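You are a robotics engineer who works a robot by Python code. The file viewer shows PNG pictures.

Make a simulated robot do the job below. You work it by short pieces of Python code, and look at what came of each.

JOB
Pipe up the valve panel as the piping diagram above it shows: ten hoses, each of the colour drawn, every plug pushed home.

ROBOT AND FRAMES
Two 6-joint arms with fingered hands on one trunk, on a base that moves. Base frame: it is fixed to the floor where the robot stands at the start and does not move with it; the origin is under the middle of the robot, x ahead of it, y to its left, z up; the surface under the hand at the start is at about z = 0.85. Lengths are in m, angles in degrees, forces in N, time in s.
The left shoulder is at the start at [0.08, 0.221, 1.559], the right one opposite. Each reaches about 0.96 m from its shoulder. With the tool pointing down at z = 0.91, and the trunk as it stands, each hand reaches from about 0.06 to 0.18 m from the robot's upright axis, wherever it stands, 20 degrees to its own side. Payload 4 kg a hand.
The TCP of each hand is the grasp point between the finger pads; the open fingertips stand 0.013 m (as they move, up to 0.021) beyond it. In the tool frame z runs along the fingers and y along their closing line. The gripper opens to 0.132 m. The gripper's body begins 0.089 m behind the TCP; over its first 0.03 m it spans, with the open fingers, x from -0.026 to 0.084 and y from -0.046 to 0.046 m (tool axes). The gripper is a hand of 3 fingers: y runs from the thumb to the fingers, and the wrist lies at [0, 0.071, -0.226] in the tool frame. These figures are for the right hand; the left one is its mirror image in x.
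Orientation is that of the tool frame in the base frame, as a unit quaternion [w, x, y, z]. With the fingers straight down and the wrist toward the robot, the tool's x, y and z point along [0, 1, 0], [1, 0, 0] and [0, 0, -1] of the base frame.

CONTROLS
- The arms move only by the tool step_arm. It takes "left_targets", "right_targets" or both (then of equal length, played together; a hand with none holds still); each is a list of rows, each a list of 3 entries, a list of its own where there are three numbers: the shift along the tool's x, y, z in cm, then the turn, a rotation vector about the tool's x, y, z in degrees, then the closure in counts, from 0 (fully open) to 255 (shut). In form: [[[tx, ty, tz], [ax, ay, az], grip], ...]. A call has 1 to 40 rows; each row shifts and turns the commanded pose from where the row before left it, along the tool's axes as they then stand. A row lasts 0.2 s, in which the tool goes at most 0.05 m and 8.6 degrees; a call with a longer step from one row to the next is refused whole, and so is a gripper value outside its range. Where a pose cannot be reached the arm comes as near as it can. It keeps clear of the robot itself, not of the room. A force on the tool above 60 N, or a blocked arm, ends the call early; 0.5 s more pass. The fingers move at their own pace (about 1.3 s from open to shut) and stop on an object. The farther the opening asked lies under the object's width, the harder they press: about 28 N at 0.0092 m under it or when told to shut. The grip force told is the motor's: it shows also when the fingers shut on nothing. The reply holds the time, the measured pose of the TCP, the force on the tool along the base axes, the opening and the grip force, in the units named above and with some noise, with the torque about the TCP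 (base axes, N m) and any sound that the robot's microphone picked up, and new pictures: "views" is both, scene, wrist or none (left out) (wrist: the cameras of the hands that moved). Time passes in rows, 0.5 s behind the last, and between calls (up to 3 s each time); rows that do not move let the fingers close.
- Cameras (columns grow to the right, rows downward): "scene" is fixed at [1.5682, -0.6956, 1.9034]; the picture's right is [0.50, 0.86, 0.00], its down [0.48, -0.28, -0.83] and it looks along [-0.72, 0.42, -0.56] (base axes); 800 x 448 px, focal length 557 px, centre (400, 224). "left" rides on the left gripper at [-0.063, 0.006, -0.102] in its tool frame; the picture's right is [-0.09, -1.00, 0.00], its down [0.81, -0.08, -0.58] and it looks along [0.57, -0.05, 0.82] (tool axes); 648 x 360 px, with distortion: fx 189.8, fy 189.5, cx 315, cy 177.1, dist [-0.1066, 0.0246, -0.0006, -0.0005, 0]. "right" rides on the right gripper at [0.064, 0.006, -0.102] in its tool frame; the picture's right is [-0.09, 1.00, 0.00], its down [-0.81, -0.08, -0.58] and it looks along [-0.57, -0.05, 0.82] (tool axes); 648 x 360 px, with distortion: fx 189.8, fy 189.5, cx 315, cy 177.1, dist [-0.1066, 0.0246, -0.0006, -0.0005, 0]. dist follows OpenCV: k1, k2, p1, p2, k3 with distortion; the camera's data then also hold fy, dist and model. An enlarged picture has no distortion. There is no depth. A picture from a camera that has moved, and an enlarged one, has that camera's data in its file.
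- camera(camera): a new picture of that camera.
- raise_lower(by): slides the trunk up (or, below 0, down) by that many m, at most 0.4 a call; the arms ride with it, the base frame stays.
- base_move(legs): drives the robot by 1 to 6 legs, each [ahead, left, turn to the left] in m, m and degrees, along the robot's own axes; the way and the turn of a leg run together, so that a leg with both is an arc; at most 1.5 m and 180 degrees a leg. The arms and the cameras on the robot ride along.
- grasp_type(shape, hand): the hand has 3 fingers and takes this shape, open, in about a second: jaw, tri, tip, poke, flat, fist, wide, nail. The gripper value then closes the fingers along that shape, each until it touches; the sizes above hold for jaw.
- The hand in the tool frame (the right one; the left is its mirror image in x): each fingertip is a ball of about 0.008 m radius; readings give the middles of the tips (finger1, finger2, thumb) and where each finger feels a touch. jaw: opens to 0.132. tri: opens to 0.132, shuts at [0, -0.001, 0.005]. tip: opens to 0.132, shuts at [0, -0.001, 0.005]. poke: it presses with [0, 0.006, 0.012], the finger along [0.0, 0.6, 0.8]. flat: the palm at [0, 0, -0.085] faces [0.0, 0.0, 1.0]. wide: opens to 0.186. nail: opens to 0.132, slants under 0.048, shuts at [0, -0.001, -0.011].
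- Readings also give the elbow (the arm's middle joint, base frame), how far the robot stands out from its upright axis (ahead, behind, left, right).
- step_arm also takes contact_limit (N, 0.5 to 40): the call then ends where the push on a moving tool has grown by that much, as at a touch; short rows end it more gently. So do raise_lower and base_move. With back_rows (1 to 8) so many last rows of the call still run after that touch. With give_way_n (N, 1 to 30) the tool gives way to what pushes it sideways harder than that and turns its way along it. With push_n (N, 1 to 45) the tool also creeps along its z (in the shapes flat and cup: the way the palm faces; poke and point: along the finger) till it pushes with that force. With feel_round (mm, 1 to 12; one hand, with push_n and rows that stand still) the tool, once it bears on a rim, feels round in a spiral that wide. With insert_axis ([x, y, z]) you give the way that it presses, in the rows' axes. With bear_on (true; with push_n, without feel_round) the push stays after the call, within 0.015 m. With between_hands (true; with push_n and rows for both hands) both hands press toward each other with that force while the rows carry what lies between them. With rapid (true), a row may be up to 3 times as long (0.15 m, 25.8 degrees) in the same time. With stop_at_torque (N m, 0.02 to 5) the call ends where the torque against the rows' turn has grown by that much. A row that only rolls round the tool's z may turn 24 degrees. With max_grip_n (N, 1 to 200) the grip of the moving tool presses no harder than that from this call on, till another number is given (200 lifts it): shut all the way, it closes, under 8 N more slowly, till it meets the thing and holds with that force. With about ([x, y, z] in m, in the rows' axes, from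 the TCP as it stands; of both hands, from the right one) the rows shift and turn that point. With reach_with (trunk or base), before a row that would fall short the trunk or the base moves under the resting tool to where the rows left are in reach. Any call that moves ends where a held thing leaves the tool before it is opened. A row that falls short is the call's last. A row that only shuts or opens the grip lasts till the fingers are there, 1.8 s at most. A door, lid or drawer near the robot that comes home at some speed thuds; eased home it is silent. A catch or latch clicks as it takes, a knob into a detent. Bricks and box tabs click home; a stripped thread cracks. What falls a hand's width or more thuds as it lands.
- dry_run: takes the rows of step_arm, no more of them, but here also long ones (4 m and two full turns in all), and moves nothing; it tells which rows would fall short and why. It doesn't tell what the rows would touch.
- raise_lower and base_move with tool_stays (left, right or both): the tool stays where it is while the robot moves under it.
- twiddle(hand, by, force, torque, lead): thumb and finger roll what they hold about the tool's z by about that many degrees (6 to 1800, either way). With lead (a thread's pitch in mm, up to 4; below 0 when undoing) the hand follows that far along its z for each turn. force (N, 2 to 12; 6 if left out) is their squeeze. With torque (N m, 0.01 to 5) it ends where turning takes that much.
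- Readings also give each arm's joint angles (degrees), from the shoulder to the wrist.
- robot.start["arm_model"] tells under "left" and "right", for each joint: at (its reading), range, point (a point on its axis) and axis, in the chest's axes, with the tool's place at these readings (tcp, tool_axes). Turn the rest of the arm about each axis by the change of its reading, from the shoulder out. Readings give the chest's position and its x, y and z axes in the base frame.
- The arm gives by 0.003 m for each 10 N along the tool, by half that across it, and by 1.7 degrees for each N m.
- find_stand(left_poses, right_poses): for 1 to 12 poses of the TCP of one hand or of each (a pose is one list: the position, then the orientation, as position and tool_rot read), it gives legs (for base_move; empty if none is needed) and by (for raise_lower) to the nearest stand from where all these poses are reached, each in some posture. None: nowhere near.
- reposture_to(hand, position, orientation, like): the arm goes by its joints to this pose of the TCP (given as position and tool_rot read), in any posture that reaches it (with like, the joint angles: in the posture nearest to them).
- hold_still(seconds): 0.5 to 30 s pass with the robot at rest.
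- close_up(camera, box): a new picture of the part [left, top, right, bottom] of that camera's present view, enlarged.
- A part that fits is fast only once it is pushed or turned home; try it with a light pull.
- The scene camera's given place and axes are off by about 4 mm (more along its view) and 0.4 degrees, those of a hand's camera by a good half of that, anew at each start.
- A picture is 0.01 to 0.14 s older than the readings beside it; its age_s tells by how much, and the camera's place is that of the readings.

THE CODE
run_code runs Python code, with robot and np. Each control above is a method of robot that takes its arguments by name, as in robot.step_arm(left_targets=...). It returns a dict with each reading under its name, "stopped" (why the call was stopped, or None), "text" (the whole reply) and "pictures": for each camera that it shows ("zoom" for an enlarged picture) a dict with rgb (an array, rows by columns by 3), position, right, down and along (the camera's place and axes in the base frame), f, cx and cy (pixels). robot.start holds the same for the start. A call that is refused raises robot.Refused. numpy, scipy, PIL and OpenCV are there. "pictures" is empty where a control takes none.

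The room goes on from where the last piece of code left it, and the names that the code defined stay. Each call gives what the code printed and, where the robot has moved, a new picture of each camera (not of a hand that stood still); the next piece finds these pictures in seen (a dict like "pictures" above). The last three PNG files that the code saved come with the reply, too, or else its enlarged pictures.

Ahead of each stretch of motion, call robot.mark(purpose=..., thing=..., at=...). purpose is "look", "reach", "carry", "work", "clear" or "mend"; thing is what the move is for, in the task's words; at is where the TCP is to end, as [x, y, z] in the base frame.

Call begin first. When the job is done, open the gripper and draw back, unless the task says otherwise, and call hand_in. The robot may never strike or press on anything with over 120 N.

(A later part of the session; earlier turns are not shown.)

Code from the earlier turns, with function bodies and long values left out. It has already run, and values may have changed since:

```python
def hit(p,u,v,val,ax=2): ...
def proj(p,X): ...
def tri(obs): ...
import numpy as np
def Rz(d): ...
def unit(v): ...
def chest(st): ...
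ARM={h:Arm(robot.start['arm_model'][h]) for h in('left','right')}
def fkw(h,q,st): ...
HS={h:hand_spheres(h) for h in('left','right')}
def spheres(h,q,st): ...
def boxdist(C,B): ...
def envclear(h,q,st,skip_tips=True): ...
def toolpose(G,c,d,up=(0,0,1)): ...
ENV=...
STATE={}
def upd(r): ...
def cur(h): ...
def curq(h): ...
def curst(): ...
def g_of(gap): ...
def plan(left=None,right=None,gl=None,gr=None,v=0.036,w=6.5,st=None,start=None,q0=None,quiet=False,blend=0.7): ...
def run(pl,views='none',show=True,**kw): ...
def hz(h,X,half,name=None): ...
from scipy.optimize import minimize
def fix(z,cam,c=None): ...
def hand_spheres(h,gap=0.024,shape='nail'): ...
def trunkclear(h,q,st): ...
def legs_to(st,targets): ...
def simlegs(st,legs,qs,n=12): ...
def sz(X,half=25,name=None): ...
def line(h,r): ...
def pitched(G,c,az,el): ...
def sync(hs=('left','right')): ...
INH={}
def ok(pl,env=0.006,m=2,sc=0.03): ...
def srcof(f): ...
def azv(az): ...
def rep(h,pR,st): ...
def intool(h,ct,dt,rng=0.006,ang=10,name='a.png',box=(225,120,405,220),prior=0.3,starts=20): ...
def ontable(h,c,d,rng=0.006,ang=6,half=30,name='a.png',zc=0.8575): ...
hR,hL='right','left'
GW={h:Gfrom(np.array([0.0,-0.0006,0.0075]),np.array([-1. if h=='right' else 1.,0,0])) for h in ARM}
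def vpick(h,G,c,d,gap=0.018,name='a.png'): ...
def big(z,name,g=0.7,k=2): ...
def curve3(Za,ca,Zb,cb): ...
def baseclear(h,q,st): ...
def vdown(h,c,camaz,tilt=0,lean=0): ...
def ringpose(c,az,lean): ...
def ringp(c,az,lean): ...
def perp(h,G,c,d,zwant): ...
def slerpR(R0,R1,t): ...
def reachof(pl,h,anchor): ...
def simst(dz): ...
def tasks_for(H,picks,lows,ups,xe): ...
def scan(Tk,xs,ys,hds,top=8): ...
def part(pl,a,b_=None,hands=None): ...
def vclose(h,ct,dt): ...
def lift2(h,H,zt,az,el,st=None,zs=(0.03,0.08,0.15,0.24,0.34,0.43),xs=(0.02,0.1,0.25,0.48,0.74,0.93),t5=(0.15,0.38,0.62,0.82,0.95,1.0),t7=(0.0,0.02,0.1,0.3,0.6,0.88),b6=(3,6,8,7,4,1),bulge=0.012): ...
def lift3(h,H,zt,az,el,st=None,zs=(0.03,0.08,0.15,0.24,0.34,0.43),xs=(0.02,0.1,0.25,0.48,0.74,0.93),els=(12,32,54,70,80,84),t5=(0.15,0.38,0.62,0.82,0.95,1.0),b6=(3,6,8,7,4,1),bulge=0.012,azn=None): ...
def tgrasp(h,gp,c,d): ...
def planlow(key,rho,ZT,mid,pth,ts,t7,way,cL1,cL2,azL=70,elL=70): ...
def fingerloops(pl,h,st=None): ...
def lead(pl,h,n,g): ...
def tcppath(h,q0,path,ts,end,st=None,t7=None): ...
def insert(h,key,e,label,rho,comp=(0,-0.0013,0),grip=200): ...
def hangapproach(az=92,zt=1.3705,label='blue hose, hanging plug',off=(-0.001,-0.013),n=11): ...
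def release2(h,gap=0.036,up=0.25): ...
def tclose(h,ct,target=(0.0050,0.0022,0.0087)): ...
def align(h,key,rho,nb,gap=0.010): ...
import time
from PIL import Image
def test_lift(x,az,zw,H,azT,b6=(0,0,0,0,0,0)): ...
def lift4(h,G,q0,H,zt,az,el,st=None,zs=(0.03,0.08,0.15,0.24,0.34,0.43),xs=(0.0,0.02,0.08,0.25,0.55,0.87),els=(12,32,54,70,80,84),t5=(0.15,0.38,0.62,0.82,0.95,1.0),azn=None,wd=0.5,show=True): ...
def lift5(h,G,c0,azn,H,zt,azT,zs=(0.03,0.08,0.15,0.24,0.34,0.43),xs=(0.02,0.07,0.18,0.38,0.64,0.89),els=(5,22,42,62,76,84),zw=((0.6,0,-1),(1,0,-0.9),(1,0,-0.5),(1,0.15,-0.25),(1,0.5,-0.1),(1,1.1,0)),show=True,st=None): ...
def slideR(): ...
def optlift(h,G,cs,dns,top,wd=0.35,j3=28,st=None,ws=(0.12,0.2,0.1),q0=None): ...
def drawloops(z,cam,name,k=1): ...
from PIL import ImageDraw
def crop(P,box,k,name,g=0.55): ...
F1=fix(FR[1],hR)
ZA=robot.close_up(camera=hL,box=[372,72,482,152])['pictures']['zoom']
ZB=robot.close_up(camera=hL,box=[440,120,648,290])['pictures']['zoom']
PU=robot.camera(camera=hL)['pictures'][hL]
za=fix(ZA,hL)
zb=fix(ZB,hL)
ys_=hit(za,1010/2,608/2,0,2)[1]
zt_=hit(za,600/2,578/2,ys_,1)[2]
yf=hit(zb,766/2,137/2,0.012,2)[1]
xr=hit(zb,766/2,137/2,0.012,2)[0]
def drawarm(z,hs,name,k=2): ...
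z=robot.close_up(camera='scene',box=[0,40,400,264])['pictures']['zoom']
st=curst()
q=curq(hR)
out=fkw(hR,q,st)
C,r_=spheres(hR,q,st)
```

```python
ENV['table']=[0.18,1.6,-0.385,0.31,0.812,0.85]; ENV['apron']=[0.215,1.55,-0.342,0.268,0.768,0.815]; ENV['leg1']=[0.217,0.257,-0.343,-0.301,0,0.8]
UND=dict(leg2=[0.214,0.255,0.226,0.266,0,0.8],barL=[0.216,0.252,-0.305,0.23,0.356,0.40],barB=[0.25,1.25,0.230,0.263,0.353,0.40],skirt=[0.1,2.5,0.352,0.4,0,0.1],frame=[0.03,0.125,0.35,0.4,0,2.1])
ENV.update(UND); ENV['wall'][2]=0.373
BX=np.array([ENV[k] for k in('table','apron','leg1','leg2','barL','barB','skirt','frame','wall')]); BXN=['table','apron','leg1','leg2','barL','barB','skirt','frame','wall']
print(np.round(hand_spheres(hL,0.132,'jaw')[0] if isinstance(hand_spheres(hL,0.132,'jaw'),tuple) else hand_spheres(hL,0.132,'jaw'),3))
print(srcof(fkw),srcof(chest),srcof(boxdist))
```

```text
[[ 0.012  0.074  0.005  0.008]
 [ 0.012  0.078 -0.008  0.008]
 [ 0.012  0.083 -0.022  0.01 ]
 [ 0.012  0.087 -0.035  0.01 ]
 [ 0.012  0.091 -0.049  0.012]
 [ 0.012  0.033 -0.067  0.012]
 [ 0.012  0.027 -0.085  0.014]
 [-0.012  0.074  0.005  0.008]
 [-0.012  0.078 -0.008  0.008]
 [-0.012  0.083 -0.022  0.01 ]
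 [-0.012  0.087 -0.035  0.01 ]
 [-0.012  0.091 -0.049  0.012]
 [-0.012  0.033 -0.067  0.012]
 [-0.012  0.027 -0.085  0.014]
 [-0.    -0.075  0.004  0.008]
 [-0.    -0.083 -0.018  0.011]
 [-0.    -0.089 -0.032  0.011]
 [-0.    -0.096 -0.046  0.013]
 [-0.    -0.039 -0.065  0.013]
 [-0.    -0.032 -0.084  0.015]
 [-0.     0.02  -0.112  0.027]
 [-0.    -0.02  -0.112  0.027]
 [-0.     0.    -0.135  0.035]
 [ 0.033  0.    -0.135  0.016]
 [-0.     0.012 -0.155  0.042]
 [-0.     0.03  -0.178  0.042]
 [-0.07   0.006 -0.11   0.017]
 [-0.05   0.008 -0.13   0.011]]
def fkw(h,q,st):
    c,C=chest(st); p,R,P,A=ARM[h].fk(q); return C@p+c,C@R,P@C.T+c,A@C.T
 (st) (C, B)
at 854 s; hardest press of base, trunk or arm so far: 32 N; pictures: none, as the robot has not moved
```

```python
def hs_open(h,gap):
    if gap<=0.045: return hand_spheres(h,gap,'jaw')
    A=hand_spheres(h,0.045,'jaw').copy(); B=hand_spheres(h,0.132,'jaw').copy()
    for i0 in(0,7): B[i0:i0+7,1:3]=[(0.074,0.005),(0.074,-0.008),(0.072,-0.022),(0.071,-0.035),(0.066,-0.049),(0.05,-0.066),(0.034,-0.085)]
    B[14:20,1:3]=[(-0.075,0.004),(-0.073,-0.018),(-0.072,-0.032),(-0.069,-0.046),(-0.055,-0.064),(-0.039,-0.083)]
    t=(gap-0.045)/(0.132-0.045); return A+(B-A)*t
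def bodyspheres(st):
    c,C=chest(st); L=[]
    for s in(1,-1): L+=[(0.074,s*0.221,0.104,0.075),(0.06,s*0.221,0.155,0.065),(0.074,s*0.221,0.05,0.066)]
    L+=[(0.02,y,z,0.1) for y in(-0.1,0,0.1) for z in(0.05,0.2)]
    L=np.array(L); return L[:,:3]@C.T+c,L[:,3]
def basegap(st):
    """robot base (0.56 x 0.49, round corners) against legs and wall"""
    x,y,h=st[:3]; o=[]
    for P_ in((0.237,-0.322),(0.235,0.246)):
        u=np.abs(Rz(h).T@np.array([P_[0]-x,P_[1]-y,0]))[:2]-[0.28-0.09,0.245-0.09]; o.append(np.linalg.norm(np.maximum(u,0))+min(u.max(),0)-0.09-0.03)
    a=np.radians(h); o.append(0.35-(y+0.19*abs(np.sin(a))+0.155*abs(np.cos(a))+0.09)); return np.array(o)
def armgaps(h,q,st):
    C,r_=spheres(h,q,st); D=boxdist(C,BX)-r_[:,None]; return C,r_,D
def basebox(C,r_,st):
    u=(C-np.array([st[0],st[1],0]))@Rz(st[2]); return boxdist(u,np.array([[-0.29,0.28,-0.245,0.245,0,0.29]]))[:,0]-r_
def solve_reach(target,idx=14,gap=0.132,x0=None,n=12,wdir=None,seed=0,fixst=None,h=hL,zmin=0.752):
    HS[h]=hs_open(h,gap); rg=np.random.default_rng(seed); res=[]
    tips=[0,7,14]
    def parts(v):
        st=(*v[:3],v[3]) if fixst is None else fixst; q=v[4:10]; C,r_,D=armgaps(h,q,st); D=D.copy(); 
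        D[:20,6]+=0.012; D[idx,6]=1
        Cb,rb=bodyspheres(st); Db=boxdist(Cb,BX).min(1)-rb
        fl=C[:,2]-r_+np.r_[np.full(20,0.012),np.zeros(len(C)-20)]
        return C,np.r_[D.min(0),Db.min(),basegap(st)-0.01,fl.min(),basebox(C,r_,st).min()],D
    for k in range(n):
        v0=np.r_[-0.08+rg.normal(0,0.02),-0.1+rg.normal(0,0.03),-30+rg.normal(0,6),0.755,-50+rg.normal(0,6),38,20,rg.uniform(-60,60),rg.uniform(-100,-30),rg.uniform(-170,170),0] if x0 is None else np.r_[x0[:10],0]+rg.normal(0,1,11)*np.r_[.003,.003,1,0,1,1,1,5,5,5,0]*(k>0)
        sc=np.r_[0.01,0.01,2,0.01,2,2,2,5,5,5,0.005]
        cons=[dict(type='eq',fun=lambda u:(parts(u*sc)[0][idx]-target)*100),dict(type='ineq',fun=lambda u:np.r_[(parts(u*sc)[1]-u[10]*sc[10])*100,(ARM[h].margin((u*sc)[4:10])-6)/5,(u[3]*sc[3]-zmin)*100,(u[6]*sc[6]-20)/5])]
        s=minimize(lambda u:-u[10],v0/sc,constraints=cons,method='SLSQP',options=dict(maxiter=120,ftol=1e-4)); v=s.x*sc; C,g,D=parts(v)
        if np.linalg.norm(C[idx]-target)<0.001 and ARM[h].margin(v[4:10]).min()>5 and v[3]>zmin-0.001 and v[6]>19.5: res.append((g.min(),v,g,D))
    res.sort(key=lambda t:-t[0])
    for m,v,g,D in res[:4]:
        st=tuple(v[:4]) if fixst is None else fixst; p_,R_,P_,_=fkw(h,v[4:10],st)
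        print('gap %.3f'%m,'st',np.round(st,3).tolist(),'q',v[4:10].round().tolist(),'z',R_[:,2].round(2),'y',R_[:,1].round(2),'sh',P_[1].round(3),'wr',P_[4].round(3),[(n_,int(x*1e3)) for n_,x in zip(BXN+['body','bl1','bl2','bwall','floor','base'],g) if x<m+0.008])
    return res
t0=time.time(); resA=solve_reach(np.array([0.612,0.343,0.015]),n=10); print(time.time()-t0)
```

```text
gap 0.004 st [0.011, -0.043, 1.69, 0.752] q [-5.0, 29.0, 20.0, 113.0, 45.0, 9.0] z [-0.19  0.88 -0.43] y [-0.84  0.08  0.54] sh [0.084 0.18  0.752] wr [0.534 0.151 0.191] [('leg2', 3), ('barL', 3), ('barB', 5), ('skirt', 5), ('wall', 3), ('body', 7), ('bl1', 3), ('bl2', 3)]
gap 0.000 st [-0.035, -0.053, -16.655, 0.752] q [17.0, 26.0, 20.0, -75.0, -44.0, 165.0] z [ 0.02  0.99 -0.15] y [-0.58  0.13  0.8 ] sh [0.105 0.136 0.752] wr [0.523 0.136 0.167] [('barL', 0), ('wall', 0), ('body', 0)]
gap -0.008 st [-0.069, 0.075, 7.832, 0.761] q [-8.0, 24.0, 24.0, -72.0, -9.0, 63.0] z [ 1.    0.02 -0.09] y [ 0.09 -0.22  0.97] sh [-0.02   0.305  0.761] wr [0.397 0.307 0.178] [('leg2', -8), ('skirt', -8), ('frame', -8), ('wall', -8), ('body', -8), ('bwall', -4)]
gap -0.009 st [-0.115, 0.076, -0.647, 0.752] q [4.0, 26.0, 33.0, -6.0, -29.0, 2.0] z [ 0.94  0.05 -0.33] y [ 0.33 -0.07  0.94] sh [-0.032  0.296  0.752] wr [0.444 0.322 0.228] [('leg2', -8), ('skirt', -7), ('frame', -8), ('wall', -8)]
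4.617044448852539
at 854 s; hardest press of base, trunk or arm so far: 32 N; pictures: none, as the robot has not moved
```

```python
src=srcof(solve_reach).replace('-50+rg.normal(0,6),38,20,rg.uniform(-60,60),rg.uniform(-100,-30)','35+rg.normal(0,6),30,18,rg.uniform(-150,150),rg.uniform(-90,-20)').replace('-30+rg.normal(0,6)','-22+rg.normal(0,5)').replace('-0.08+rg.normal(0,0.02),-0.1+rg.normal(0,0.03)','-0.05+rg.normal(0,0.01),-0.07+rg.normal(0,0.02)').replace('(u[6]*sc[6]-20)','(u[6]*sc[6]-j3)').replace('v[6]>19.5','v[6]>j3-0.5').replace('zmin=0.752','zmin=0.750,j3=16')
exec(src); SRC_REACH=src
for tg in((0.612,0.343,0.015),(0.590,0.343,0.0225)):
    print(tg); resA=solve_reach(np.array(tg),n=24)
```

```text
(0.612, 0.343, 0.015)
gap 0.019 st [-0.075, -0.102, -23.399, 0.788] q [42.0, 31.0, 20.0, -40.0, -37.0, 17.0] z [ 0.76  0.39 -0.51] y [ 0.63 -0.27  0.73] sh [0.087 0.068 0.788] wr [0.528 0.214 0.239] [('table', 26), ('leg2', 23), ('barB', 20), ('skirt', 19), ('wall', 22), ('floor', 19)]
gap 0.019 st [-0.109, -0.098, -38.927, 0.789] q [64.0, 30.0, 16.0, 96.0, 11.0, 48.0] z [-0.11  0.51 -0.85] y [-0.99 -0.11  0.07] sh [0.093 0.023 0.789] wr [0.494 0.209 0.22 ] [('table', 20), ('barL', 21), ('skirt', 19), ('wall', 20), ('body', 21), ('floor', 19)]
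gap 0.019 st [-0.076, -0.051, -23.47, 0.75] q [31.0, 34.0, 22.0, -50.0, -46.0, -140.0] z [-0.41  0.36 -0.83] y [-0.85 -0.49  0.21] sh [0.086 0.119 0.75 ] wr [0.583 0.188 0.237] [('barB', 20), ('skirt', 19), ('wall', 22), ('body', 19), ('floor', 19)]
gap 0.019 st [-0.074, -0.078, -23.264, 0.755] q [32.0, 32.0, 20.0, -60.0, -39.0, -159.0] z [-0.35  0.66 -0.66] y [-0.93 -0.15  0.34] sh [0.086 0.093 0.755] wr [0.558 0.169 0.217] [('barL', 23), ('skirt', 24), ('wall', 22), ('body', 19), ('floor', 19)]
(0.59, 0.343, 0.0225)
gap 0.022 st [-0.086, -0.087, -25.464, 0.75] q [34.0, 34.0, 17.0, -57.0, -58.0, 19.0] z [ 0.64  0.5  -0.59] y [ 0.76 -0.53  0.38] sh [0.081 0.078 0.75 ] wr [0.555 0.152 0.212] [('barL', 26), ('skirt', 22), ('wall', 22), ('body', 24), ('floor', 26)]
gap 0.022 st [-0.086, -0.084, -25.948, 0.75] q [34.0, 33.0, 17.0, -66.0, -44.0, -166.0] z [-0.37  0.78 -0.49] y [-0.87 -0.12  0.47] sh [0.083 0.08  0.751] wr [0.549 0.146 0.205] [('barL', 22), ('skirt', 22), ('wall', 22), ('body', 22), ('floor', 26)]
gap 0.022 st [-0.075, -0.114, -24.825, 0.793] q [42.0, 30.0, 19.0, -50.0, -42.0, 31.0] z [ 0.71  0.52 -0.47] y [ 0.66 -0.27  0.7 ] sh [0.09  0.053 0.793] wr [0.523 0.184 0.233] [('table', 22), ('skirt', 22), ('wall', 22), ('body', 24), ('floor', 26)]
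gap 0.022 st [-0.081, -0.055, -24.346, 0.75] q [30.0, 33.0, 21.0, -56.0, -51.0, -143.0] z [-0.47  0.51 -0.72] y [-0.86 -0.43  0.26] sh [0.083 0.113 0.75 ] wr [0.572 0.164 0.226] [('barL', 25), ('skirt', 22), ('wall', 22), ('body', 22), ('floor', 26)]
at 854 s; hardest press of base, trunk or arm so far: 32 N; pictures: none, as the robot has not moved
```

```python
HS[hL]=hand_spheres(hL,0.021,'jaw'); GL=GW[hL]; INHy=INH[hL]
def show(s):
    print(np.round(s,3).tolist(),'basegap',basegap(s).round(3))
    print('  pick ',[rep(hL,toolpose(GL,(0.28,0.224,0.8575),azv(a)),s) for a in(175,195)])
    print('  edge ',[rep(hL,pitched(GL,(0.156,0.215,0.851),185,e_),s) for e_ in(-5,-15)])
    print('  lay  ',rep(hL,perp(hL,GL,(0.64,-0.27,1.37),(0,0,1),(0.9,-0.45,0)),s),'|',[rep(hL,perp(hL,GL,(0.21,-0.27,0.862),azv(180),zw),s) for zw in((0,0,-1),(0,-0.5,-1))])
for s in((-0.27,-0.05,-10,1.55),(-0.30,-0.08,-15,1.55),(-0.33,-0.08,-15,1.55),(-0.33,-0.12,-20,1.58),(-0.30,-0.12,-20,1.58)): show(s)
```

```text
[-0.27, -0.05, -10.0, 1.55] basegap [0.237 0.22  0.124]
  pick  ['[28, 15, 63, 37, -95, 65] m20/J4 env -0.004 brA2 tr 0.19', '[28, 11, 69, 40, -84, 81] m30/J4 env 0.006 brA2 tr 0.17']
  edge  ['[35, -9, 90, 39, -92, 66] m23/J4 env 0.014 frame tr 0.04', '[37, -14, 93, 42, -86, 56] m29/J4 env 0.018 frame tr 0.01']
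  lay   [-25, 55, 42, -84, -49, -10] m40/J2 env 0.029 panel tr 0.31 | ['[-34, 24, 51, 37, -51, 116] m48/J2 env 0.018 table tr 0.17', '[-25, 16, 52, 77, -50, 81] m50/J2 env 0.010 table tr 0.14']
[-0.3, -0.08, -15.0, 1.55] basegap [0.271 0.264 0.141]
  pick  ['[37, 20, 56, 35, -95, 60] m19/J4 env -0.004 brA2 tr 0.23', '[38, 15, 62, 40, -86, 76] m29/J4 env 0.006 brA2 tr 0.20']
  edge  ['[45, -4, 86, 38, -95, 62] m19/J4 env 0.014 frame tr 0.07', '[48, -10, 89, 41, -90, 52] m25/J4 env 0.019 frame tr 0.04']
  lay   [-16, 52, 49, -80, -46, -14] m46/J2 env 0.050 panel tr 0.32 | ['[-25, 20, 57, 37, -55, 114] m54/J2 env 0.018 table tr 0.16', '[-15, 14, 56, 75, -56, 80] m53/J2 env 0.010 table tr 0.14']
[-0.33, -0.08, -15.0, 1.55] basegap [0.3   0.289 0.141]
  pick  ['[36, 26, 46, 35, -92, 59] m23/J4 env -0.004 brA2 tr 0.26', '[36, 21, 54, 40, -83, 76] m32/J4 env 0.006 brA2 tr 0.23']
  edge  ['[43, 0, 81, 38, -94, 64] m21/J4 env 0.014 frame tr 0.10', '[45, -6, 86, 42, -88, 55] m27/J4 env 0.019 frame tr 0.07']
  lay   [-15, 60, 32, -88, -43, -3] m30/J2 env 0.058 panel tr 0.35 | ['[-22, 25, 49, 39, -54, 109] m46/J2 env 0.018 table tr 0.19', '[-13, 19, 47, 76, -57, 77] m45/J2 env 0.010 table tr 0.18']
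[-0.33, -0.12, -20.0, 1.58] basegap [0.292 0.319 0.169]
  pick  ['[47, 34, 27, 33, -85, 48] m24/J2 env -0.004 brA2 tr 0.31', '[48, 26, 41, 40, -80, 66] m34/J4 env 0.006 brA2 tr 0.26']
  edge  ['[56, 3, 72, 36, -94, 54] m21/J4 env 0.016 frame tr 0.12', '[59, -2, 76, 40, -89, 44] m25/J4 env 0.020 table tr 0.09']
  lay   [-7, 48, 51, -80, -41, -13] m48/J2 env 0.078 panel tr 0.32 | ['[-14, 18, 54, 41, -55, 105] m51/J2 env 0.019 table tr 0.17', '[-3, 15, 48, 77, -60, 71] m45/J2 env 0.010 table tr 0.17']
[-0.3, -0.12, -20.0, 1.58] basegap [0.264 0.297 0.169]
  pick  ['[48, 25, 42, 33, -92, 51] m23/J4 env -0.004 brA2 tr 0.26', '[49, 20, 51, 39, -84, 67] m31/J4 env 0.006 brA2 tr 0.23']
  edge  ['[59, 0, 76, 35, -96, 52] m19/J4 env 0.016 frame tr 0.10', '[62, -5, 80, 39, -92, 42] m23/J4 env 0.020 table tr 0.07']
  lay   [-8, 42, 62, -75, -43, -20] m59/J2 env 0.070 panel tr 0.30 | ['[-16, 13, 61, 39, -55, 108] m58/J2 env 0.019 table tr 0.14', '[-4, 10, 56, 76, -59, 74] m53/J2 env 0.010 table tr 0.13']
at 854 s; hardest press of base, trunk or arm so far: 32 N; pictures: none, as the robot has not moved
```

```python
P1=(-0.31,-0.10,-18.0,1.55); HS[hL]=hand_spheres(hL,0.036,'jaw'); st=curst()
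def camat(h,q,s):
    p_,R_=fkw(h,q,s)[:2]; sg=1 if h=='left' else -1
    return dict(position=p_+R_@np.array([-0.063*sg,0.006,-0.102]),right=R_@unit([-0.09,-sg,0]),down=R_@unit([0.81*sg,-0.08,-0.58]),along=R_@unit([0.57*sg,-0.05,0.82]),f=189.8,fy=189.5,cx=315,cy=177.1,dist=[-0.1066,0.0246,-0.0006,-0.0005,0])
for qL in([35,-8,115,15,-90,-20],[38,-10,112,10,-85,-40],[40,-12,112,0,-80,-60]):
    qL=np.array(qL,float); p_,R_=fkw(hL,qL,P1)[:2]; cam=camat(hL,qL,P1); print(qL,p_.round(3),R_[:,2].round(2),rep(hL,(p_,R_),P1),cam['position'].round(2),proj(cam,np.array([(0.28,0.224,0.86),(0.5,0.27,0.86),(0.75,0.326,0.86)])).round().tolist())
qL=np.array([38,-10,112,10,-85,-40.]); s0=(*st[:3],1.55)
legs=legs_to(s0,[(0.08,-0.80,60),(-0.22,-0.52,15),P1[:3]]); print(legs); simlegs(s0,legs,{hL:qL,hR:curq(hR)})
print(rep(hL,fkw(hL,qL,st)[:2],st),fkw(hL,qL,st)[0],fkw(hR,curq(hR),P1)[0])
```

```text
[ 35.  -8. 115.  15. -90. -20.] [0.304 0.138 1.068] [ 0.86 -0.17 -0.48] [35, -8, 115, 15, -90, -20] m25/J4 env 0.001 brA9 tr 0.05 [0.21 0.09 1.13] [[445.0, 220.0], [342.0, 178.0], [294.0, 159.0]]
[ 38. -10. 112.  10. -85. -40.] [0.282 0.148 1.033] [ 0.82 -0.27 -0.51] [38, -10, 112, 10, -85, -40] m30/J4 env 0.004 brA10 tr 0.03 [0.18 0.11 1.09] [[448.0, 191.0], [342.0, 181.0], [299.0, 178.0]]
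[ 40. -12. 112.   0. -80. -60.] [0.253 0.17  1.008] [ 0.73 -0.3  -0.61] [40, -12, 112, 0, -80, -60] m35/J2 env 0.015 brA7 tr 0.02 [0.15 0.15 1.06] [[426.0, 142.0], [340.0, 177.0], [308.0, 191.0]]
[[-0.065, 0.3848, -40.81], [-0.0693, 0.4154, -45.0], [-0.1024, 0.4233, -33.0]]
end [ -0.31   -0.1   -18.003] {'left': (-0.002, 2, 10, 9, 'brA10'), 'right': (0.228, 0, 0, 15, 'wheel2'), 'base': (0.175, 1, 5, 'leg1')}
[38, -10, 112, 10, -85, -40] m30/J4 env 0.192 table tr 0.03 [-0.0406 -0.4006  0.9236] [ 0.0024 -0.6703  1.1401]
at 854 s; hardest press of base, trunk or arm so far: 32 N; pictures: none, as the robot has not moved
```

```python
for qL in([42,-12,108,10,-105,-20],[42,-12,112,10,-108,-40],[45,-10,105,20,-106,10]):
    qL=np.array(qL,float); p_,R_=fkw(hL,qL,P1)[:2]; cam=camat(hL,qL,P1); print(qL,p_.round(3),R_[:,2].round(2),rep(hL,(p_,R_),P1),cam['position'].round(2),proj(cam,np.array([(0.28,0.224,0.86),(0.5,0.27,0.86),(0.75,0.326,0.86)])).round().tolist())
    simlegs(s0,legs,{hL:qL}); print('   now',rep(hL,fkw(hL,qL,st)[:2],st),fkw(hL,qL,st)[0])
```

```text
[  42.  -12.  108.   10. -105.  -20.] [0.185 0.164 0.953] [ 0.58 -0.15 -0.8 ] [42, -12, 108, 10, -105, -20] m10/J4 env 0.057 brA6 tr 0.02 [0.13 0.12 1.05] [[286.0, 162.0], [202.0, 139.0], [158.0, 128.0]]
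end [ -0.31   -0.1   -18.003] {'left': (0.057, 2, 11, 9, 'brA6'), 'right': (9,), 'base': (0.175, 1, 5, 'leg1')}
   now [42, -12, 108, 10, -105, -20] m10/J4 env 0.185 table tr 0.02 [-0.0077 -0.4931  0.8441]
[  42.  -12.  112.   10. -108.  -40.] [0.183 0.134 0.985] [ 0.56 -0.36 -0.74] [42, -12, 112, 10, -108, -40] m7/J4 env 0.057 brA7 tr 0.02 [0.11 0.11 1.08] [[317.0, 203.0], [242.0, 201.0], [203.0, 200.0]]
end [ -0.31   -0.1   -18.003] {'left': (0.037, 2, 8, 9, 'panel'), 'right': (9,), 'base': (0.175, 1, 5, 'leg1')}
   now [42, -12, 112, 10, -108, -40] m7/J4 env 0.180 table tr 0.02 [ 0.0191 -0.4805  0.8757]
[  45.  -10.  105.   20. -106.   10.] [0.186 0.191 0.944] [ 0.52  0.03 -0.86] [45, -10, 105, 20, -106, 10] m9/J4 env 0.067 frame tr 0.04 [0.17 0.14 1.05] [[275.0, 106.0], [173.0, 21.0], [73.0, -65.0]]
end [ -0.31   -0.1   -18.003] {'left': (0.053, 2, 8, 26, 'panel'), 'right': (9,), 'base': (0.175, 1, 5, 'leg1')}
   now [45, -10, 105, 20, -106, 10] m9/J4 env 0.199 table tr 0.04 [-0.0323 -0.5054  0.8343]
at 854 s; hardest press of base, trunk or arm so far: 32 N; pictures: none, as the robot has not moved
```

```python
qLc=np.array([42,-12,108,10,-105,-20.]); p,R=cur(hL)
robot.mark(purpose='clear',thing='yellow hose, second plug',at=[0.0,-0.49,0.95])
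pl=plan(left=[(p-0.035*R[:,2]+[-0.015,0,0.01],R,'l')],gl=g_of(0.038),v=0.025); lead(pl,hL,2,g_of(0.038)); ok(pl); r=run(pl,show=False); line(hL,r)
t_a=STATE.get('time'); r=upd(robot.raise_lower(by=1.55-curst()[3])); line(hL,r); sync(); st=curst(); print(st)
wl=fkw(hL,qLc,st)[:2]; pl=plan(left=[(*wl,'j')],gl=g_of(0.024),v=0.045,w=8.3); ok(pl); print([int(1e3*trunkclear(hL,q,st)) for q in pl['QQ'][hL]])
t_=robot.dry_run(left_targets=pl['rows'][hL])['text']; print(t_[:60]); assert t_.startswith('every row')
r=run(pl,show=False); line(hL,r); sync(); z=sz((0.52,-0.3,0.86),70,'b.png')
```

```text
left 5 rows {'margin': (36.9, 4, 'J2'), 'env': (0.046, 0, 15, 'table'), 'trunk': 0.075, 'jump': 3} end [-45. -23. 110. -12. -55. -53.]
arm-arm (0.173, 0)
left t 856.8 F [0.4, 0.6, 0.8] M [0.02, 0.01, 0.01] gap 0.0368 grip 0.0 tips [[-0.0112, 0.0268, 0.0065], [0.012, 0.0271, 0.0049], [-0.0006, -0.0282, 0.0036]] touch None  []
left t 859.1 F [-0.1, 0.2, 0.1] M [-0.01, 0.02, 0.02] gap 0.0368 grip 0.1 tips [[-0.0112, 0.0268, 0.0065], [0.012, 0.0271, 0.0049], [-0.0006, -0.0282, 0.0036]] touch None  []
(np.float64(0.4616687128415005), np.float64(-0.7995989153290983), np.float64(100.80654261789657), np.float64(1.5491))
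left 18 rows {'margin': (10.1, 17, 'J4'), 'env': (0.08, 8, 15, 'table'), 'trunk': 0.008, 'jump': 6} end [  42.  -12.  108.   10. -105.  -20.]
arm-arm (0.201, 0)
[76, 76, 77, 70, 60, 50, 41, 32, 24, 18, 12, 9, 8, 9, 11, 16, 20, 22]
every row is in reach
left fingertips at the last pose, as n
left t 863.3 F [0.0, 0.9, -0.1] M [-0.04, -0.01, -0.04] gap 0.0225 grip 0.0 tips [[-0.0117, 0.0202, 0.0053], [0.0126, 0.0197, 0.0046], [0.0001, -0.0219, 0.0037]] touch None  []
at 863 s; hardest press of base, trunk or arm so far: 32 N; pictures: scene, right, left, b.png
```

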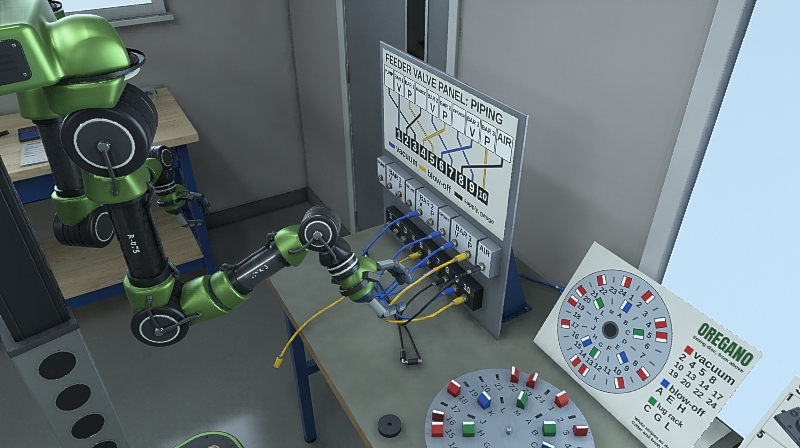

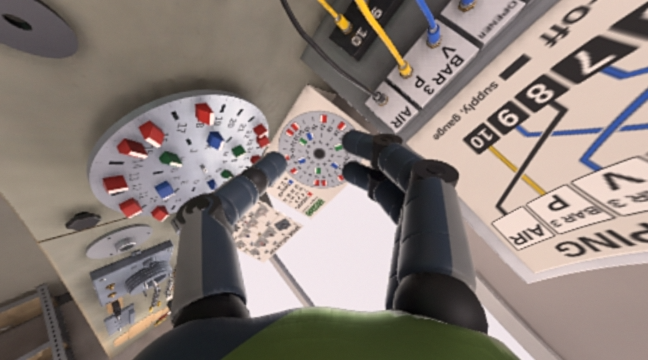

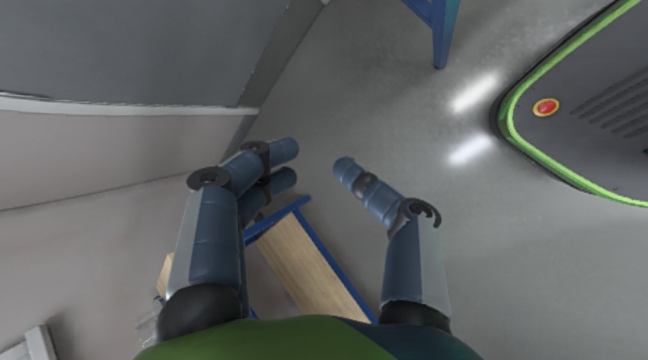

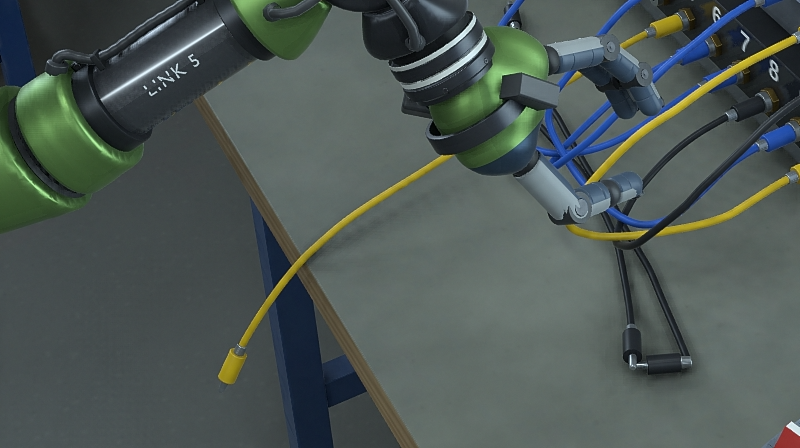

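```python
st=curst(); HS[hL]=hand_spheres(hL,0.024,'jaw')
legs=legs_to(st,[(0.08,-0.80,60),(-0.22,-0.52,15),(-0.30,-0.27,-6)]); simlegs(st,legs,{hL:curq(hL),hR:curq(hR)})
robot.mark(purpose='reach',thing='blue hose behind the panel',at=[0.28,0.224,0.86])
r=upd(robot.base_move(legs=legs)); print(r['stopped']); sync(); st=curst(); print(np.round(st,3),cur(hL)[0])
legs=legs_to(st,[P1[:3]]); print(legs); simlegs(st,legs,{hL:curq(hL),hR:curq(hR)})
```

```text
end [-0.3   -0.27  -6.003] {'left': (0.053, 2, 11, 9, 'panel'), 'right': (0.227, 0, 0, 15, 'wheel2'), 'base': (0.175, 1, 5, 'leg1')}
None
[-0.298 -0.255 -7.487  1.55 ] [0.1399 0.0953 0.9536]
[[-0.0461, 0.1485, -10.51]]
end [ -0.31   -0.1   -17.997] {'left': (0.048, 0, 0, 9, 'panel'), 'right': (0.423, 0, 10, 26, 'table'), 'base': (0.18, 0, 11, 'wall')}
at 870 s; hardest press of base, trunk or arm so far: 32 N; pictures: scene, right, left
```

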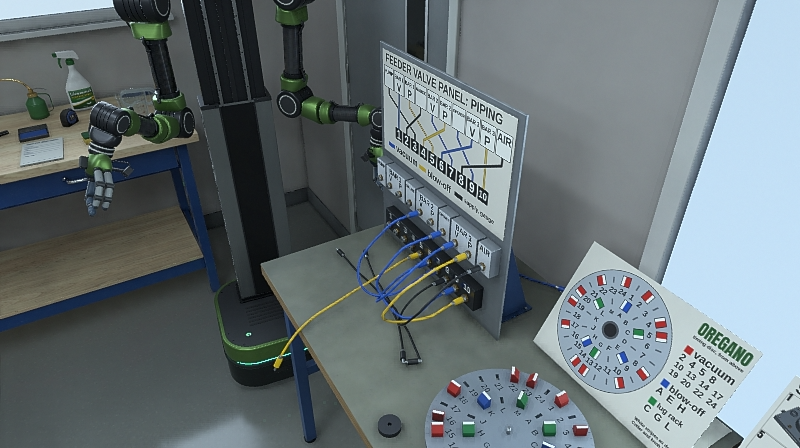

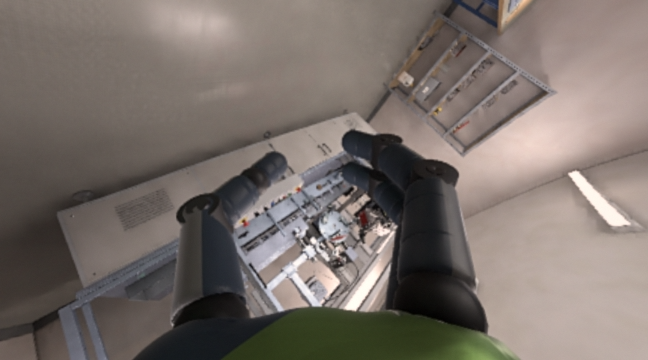

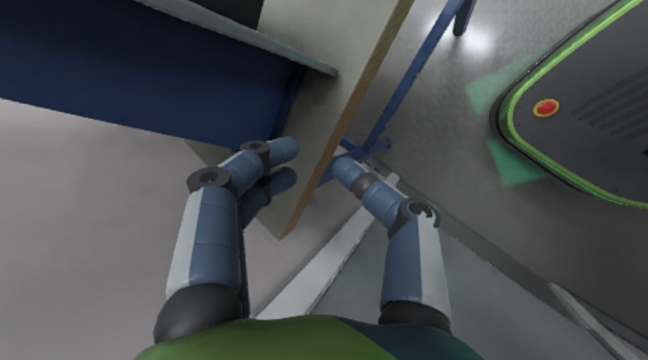

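```python
r=upd(robot.base_move(legs=legs)); print(r['stopped']); sync(); st=curst(); print(np.round(st,3),cur(hL)[0])
ZB4=hz(hL,np.array([0.33,0.24,0.86]),55); big(ZB4,'a.png',0.6,2); PB4=robot.camera(camera=hL)['pictures'][hL]; big(PB4,'c.png',0.6,2); z=sz((0.75,0.3,0.86),20,'b.png')
```

```text
None
[ -0.31   -0.091 -17.801   1.55 ] [0.183  0.1743 0.9516]
at 872 s; hardest press of base, trunk or arm so far: 32 N; pictures: scene, right, left, a.png, c.png, b.png
```

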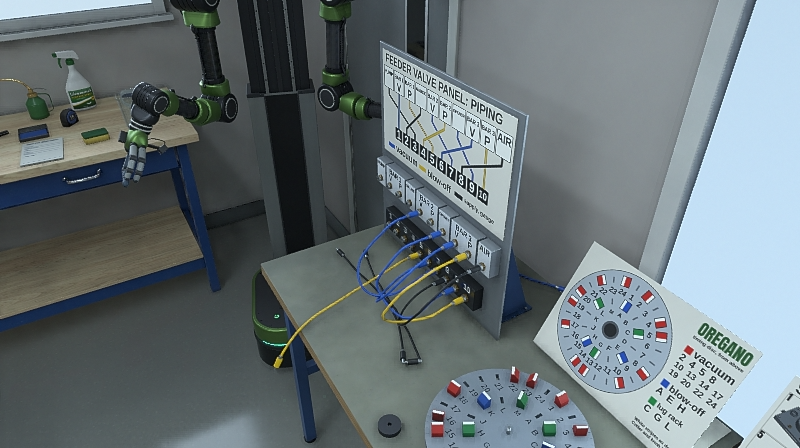

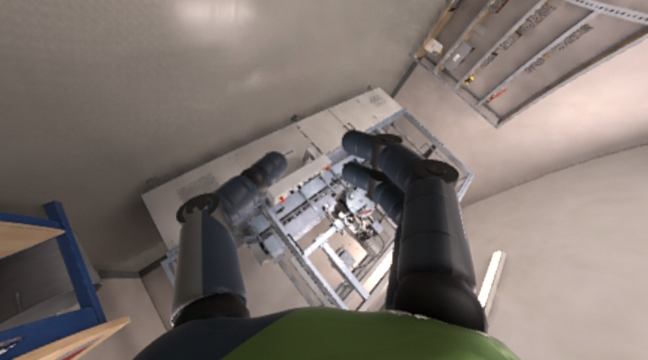

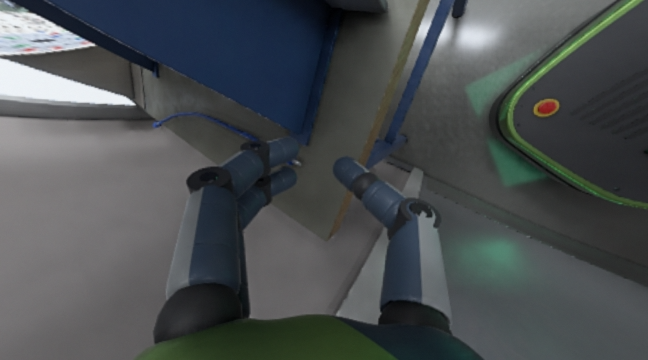

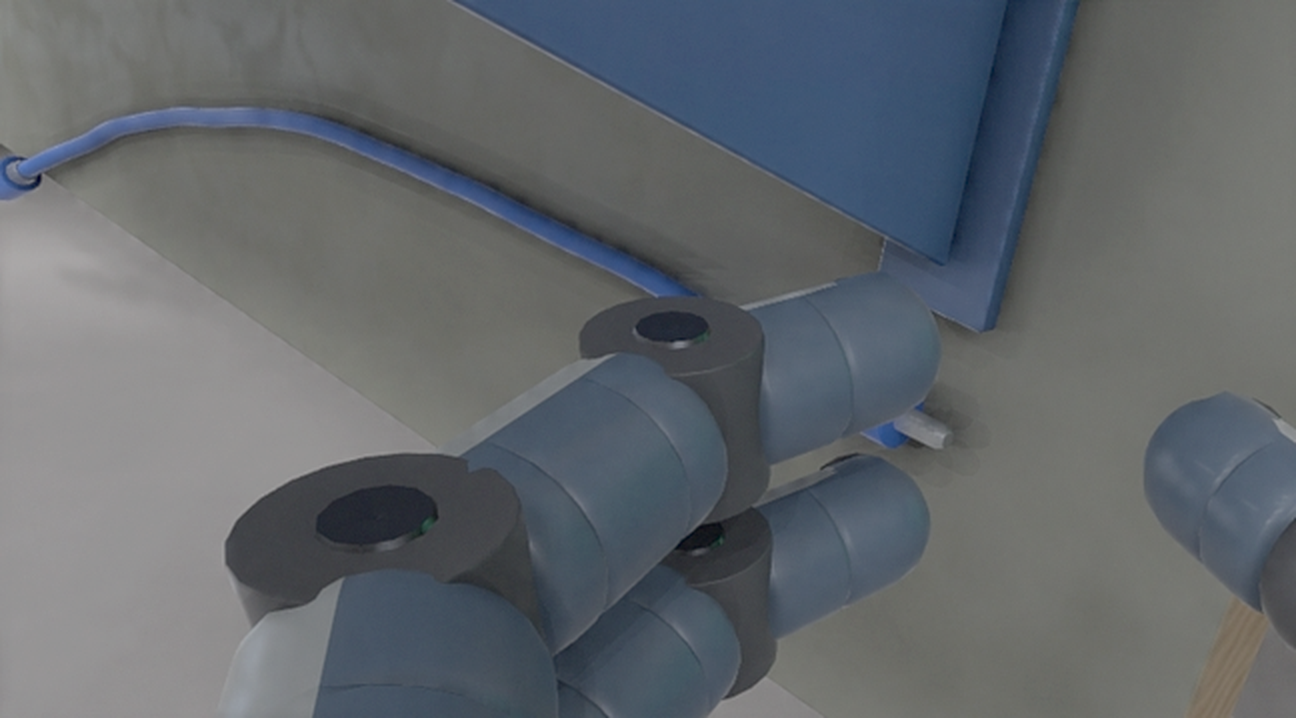

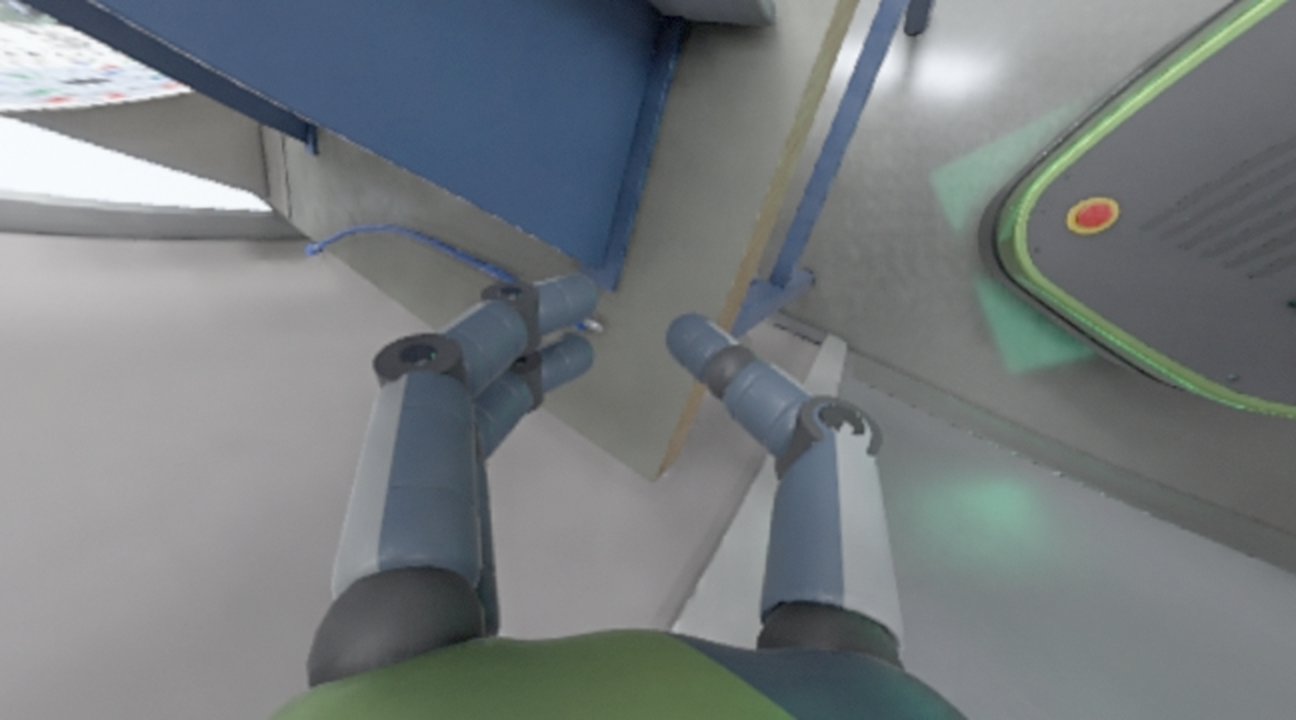

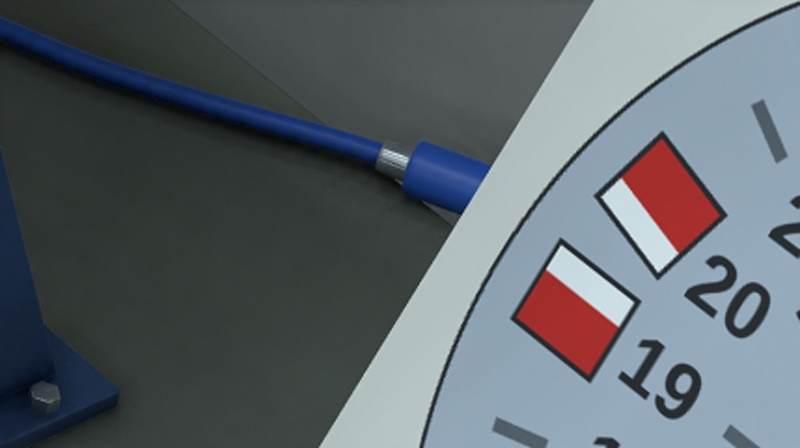

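```python
zb=fix(ZB4,hL); tip=hit(zb,948/2,440/2,0.8575,2); print('tip',tip.round(4),'stem root',hit(zb,900/2,420/2,0.8575,2).round(4))
print('hose',[hit(zb,u/2,v/2,0.854,2)[:2].round(3).tolist() for u,v in((690,297),(600,257),(450,184),(300,122),(180,116),(100,135),(30,168))])
print('foot',[hit(zb,u/2,v/2,0.855,2).round(3).tolist() for u,v in((988,322),(882,275),(1070,10))],'web',hit(zb,945/2,263/2,0.855,2).round(3),hit(zb,460/2,2/2,0.269,0).round(3))
pb=fix(PB4,hL); print('corner',hit(pb,657/2,480/2,0.85,2).round(3),'edge',hit(pb,745/2,262/2,0.85,2).round(3),hit(zb,440/2,442/2,0.85,2).round(3))
HS[hL]=hand_spheres(hL,0.021,'jaw'); st=curst()
```

```text
tip [0.2541 0.2215 0.8575] stem root [0.2675 0.2226 0.8575]
hose [[0.34, 0.222], [0.374, 0.223], [0.44, 0.225], [0.519, 0.231], [0.596, 0.251], [0.66, 0.277], [0.729, 0.311]]
foot [[0.253, 0.194, 0.855], [0.282, 0.195, 0.855], [0.253, 0.132, 0.855]] web [0.267 0.186 0.855] [0.269 0.148 0.964]
corner [0.184 0.31  0.85 ] edge [0.183 0.151 0.85 ] [0.446 0.311 0.85 ]
at 872 s; hardest press of base, trunk or arm so far: 32 N; pictures: none, as the robot has not moved
```

```python
cb4=np.array([0.281,0.2225,0.8575]); HS[hL]=hand_spheres(hL,0.022,'jaw')
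for a in(186,192,198): print(a,rep(hL,toolpose(GW[hL],cb4+[0,0.001,0],azv(a)),st))
gp=toolpose(GW[hL],cb4+[0.001,0.001,0],azv(193)); pre=(gp[0]+[0,0,0.024],gp[1]); p,R=cur(hL)
W=[(np.array([0.215,0.222,0.94]),slerpR(R,gp[1],0.55),'l'),(np.array([0.27,0.23,0.915]),slerpR(R,gp[1],0.92),'l'),(*pre,'l')]
pl=plan(left=W,gl=g_of(0.022),v=0.025,w=8,blend=1.0); print([(int(1e3*envclear(hL,q,st)[0]),envclear(hL,q,st)[2]) for q in pl['QQ'][hL]])
```

```text
186 [42, 19, 57, 38, -91, 67] m24/J4 env 0.001 brA2 tr 0.22
192 [42, 18, 59, 39, -88, 72] m27/J4 env 0.005 brA2 tr 0.21
198 [42, 16, 61, 40, -85, 77] m30/J4 env 0.009 brA0 tr 0.21
left 15 rows {'margin': (4.0, 6, 'J4'), 'env': (0.009, 13, 17, 'brA3'), 'trunk': 0.024, 'jump': 8} end [ 42.  16.  65.  39. -91.  76.]
arm-arm (0.265, 0)
[(65, 'brA5'), (62, 'brA5'), (60, 'brA5'), (60, 'frame'), (54, 'frame'), (49, 'brA9'), (43, 'brA9'), (43, 'brA8'), (46, 'brA8'), (39, 'brA3'), (26, 'brA4'), (14, 'brA4'), (10, 'brA4'), (8, 'brA3'), (10, 'brA3')]
at 872 s; hardest press of base, trunk or arm so far: 32 N; pictures: none, as the robot has not moved
```

```python
ok(pl); r=run(part(pl,0,9),show=False); r=run(part(pl,9),show=False,contact_limit=4); line(hL,r); sync()
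c,d=ontable(hL,cb4,azv(181),half=34); Pl=robot.camera(camera=hL)['pictures'][hL]; big(Pl,'c.png',0.6,2)
```

```text
left t 878.2 F [-1.2, 0.3, 0.0] M [-0.02, 0.03, 0.02] gap 0.0212 grip 0.1 tips [[-0.0121, 0.019, 0.0055], [0.0119, 0.019, 0.0048], [-0.0002, -0.0194, 0.0046]] touch None  []
plug [0.2824 0.2227 0.8575] [-0.9996 -0.027   0.    ] 0.57 | free z [0.2803 0.2221 0.8533] 0.69
at 878 s; hardest press of base, trunk or arm so far: 32 N; pictures: scene, left, a.png, c.png
```

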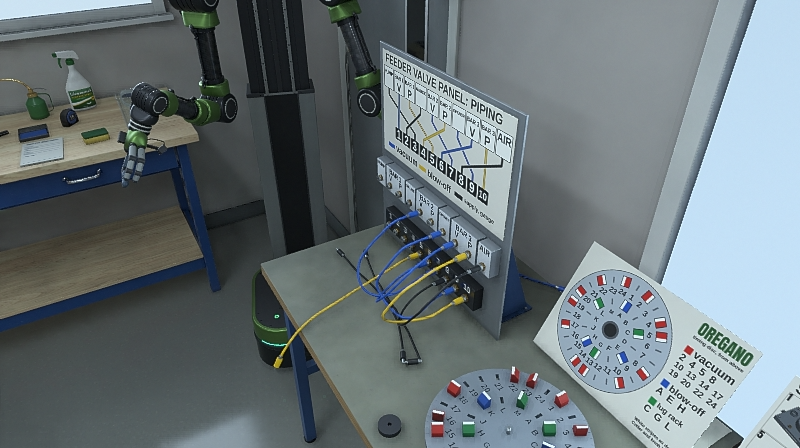

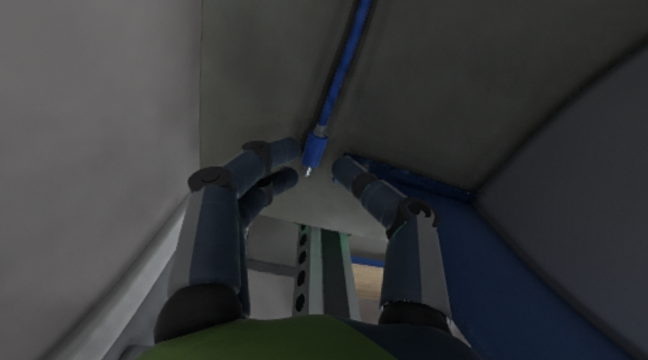

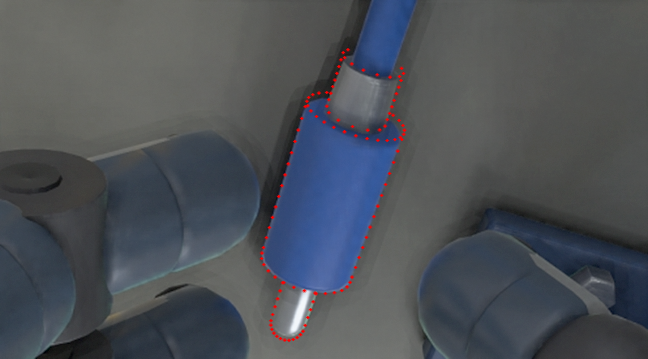

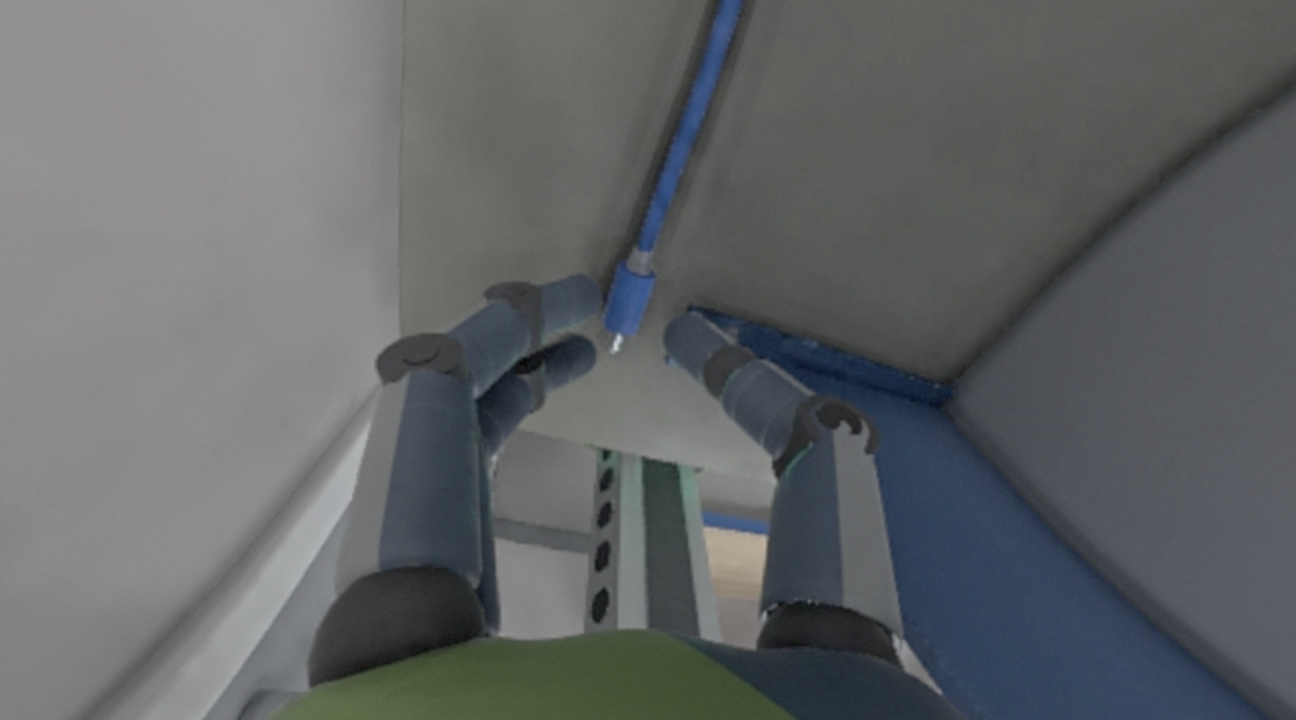

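```python
ct,dt,_=vpick(hL,GW[hL],np.array([0.282,0.2230,0.8575]),azv(191),gap=0.021)
ct,dt,_=intool(hL,ct,(0.985,0.17,0),rng=0.003,ang=6,box=(250,120,390,198),name='a.png'); print(rep(hL,cur(hL),curst()))
```

```text
left t 880.6 F [0.2, 1.7, 0.7] M [-0.02, -0.01, -0.02] gap 0.0208 grip 0.1 tips [[-0.0121, 0.019, 0.0055], [0.0118, 0.0184, 0.005], [0.0004, -0.0194, 0.0042]] touch [None, None, [0.0045, -0.0254, 0.0106]] stopped in row 8 (left hand): the force on the tool changed by as much []
[0.8594 0.8599 0.8608] tcp off [ 0.5  0.3 -0.1]
left in tool [ 1.7 -1.5  9.4] dir [ 0.984  0.178 -0.005] score 0.7
left in tool [ 1.9 -1.5  9.7] dir [ 0.984  0.179 -0.009] score 0.71
[42, 18, 59, 39, -88, 72] m26/J4 env 0.005 brA2 tr 0.22
at 881 s; hardest press of base, trunk or arm so far: 32 N; pictures: scene, left, a.png
```

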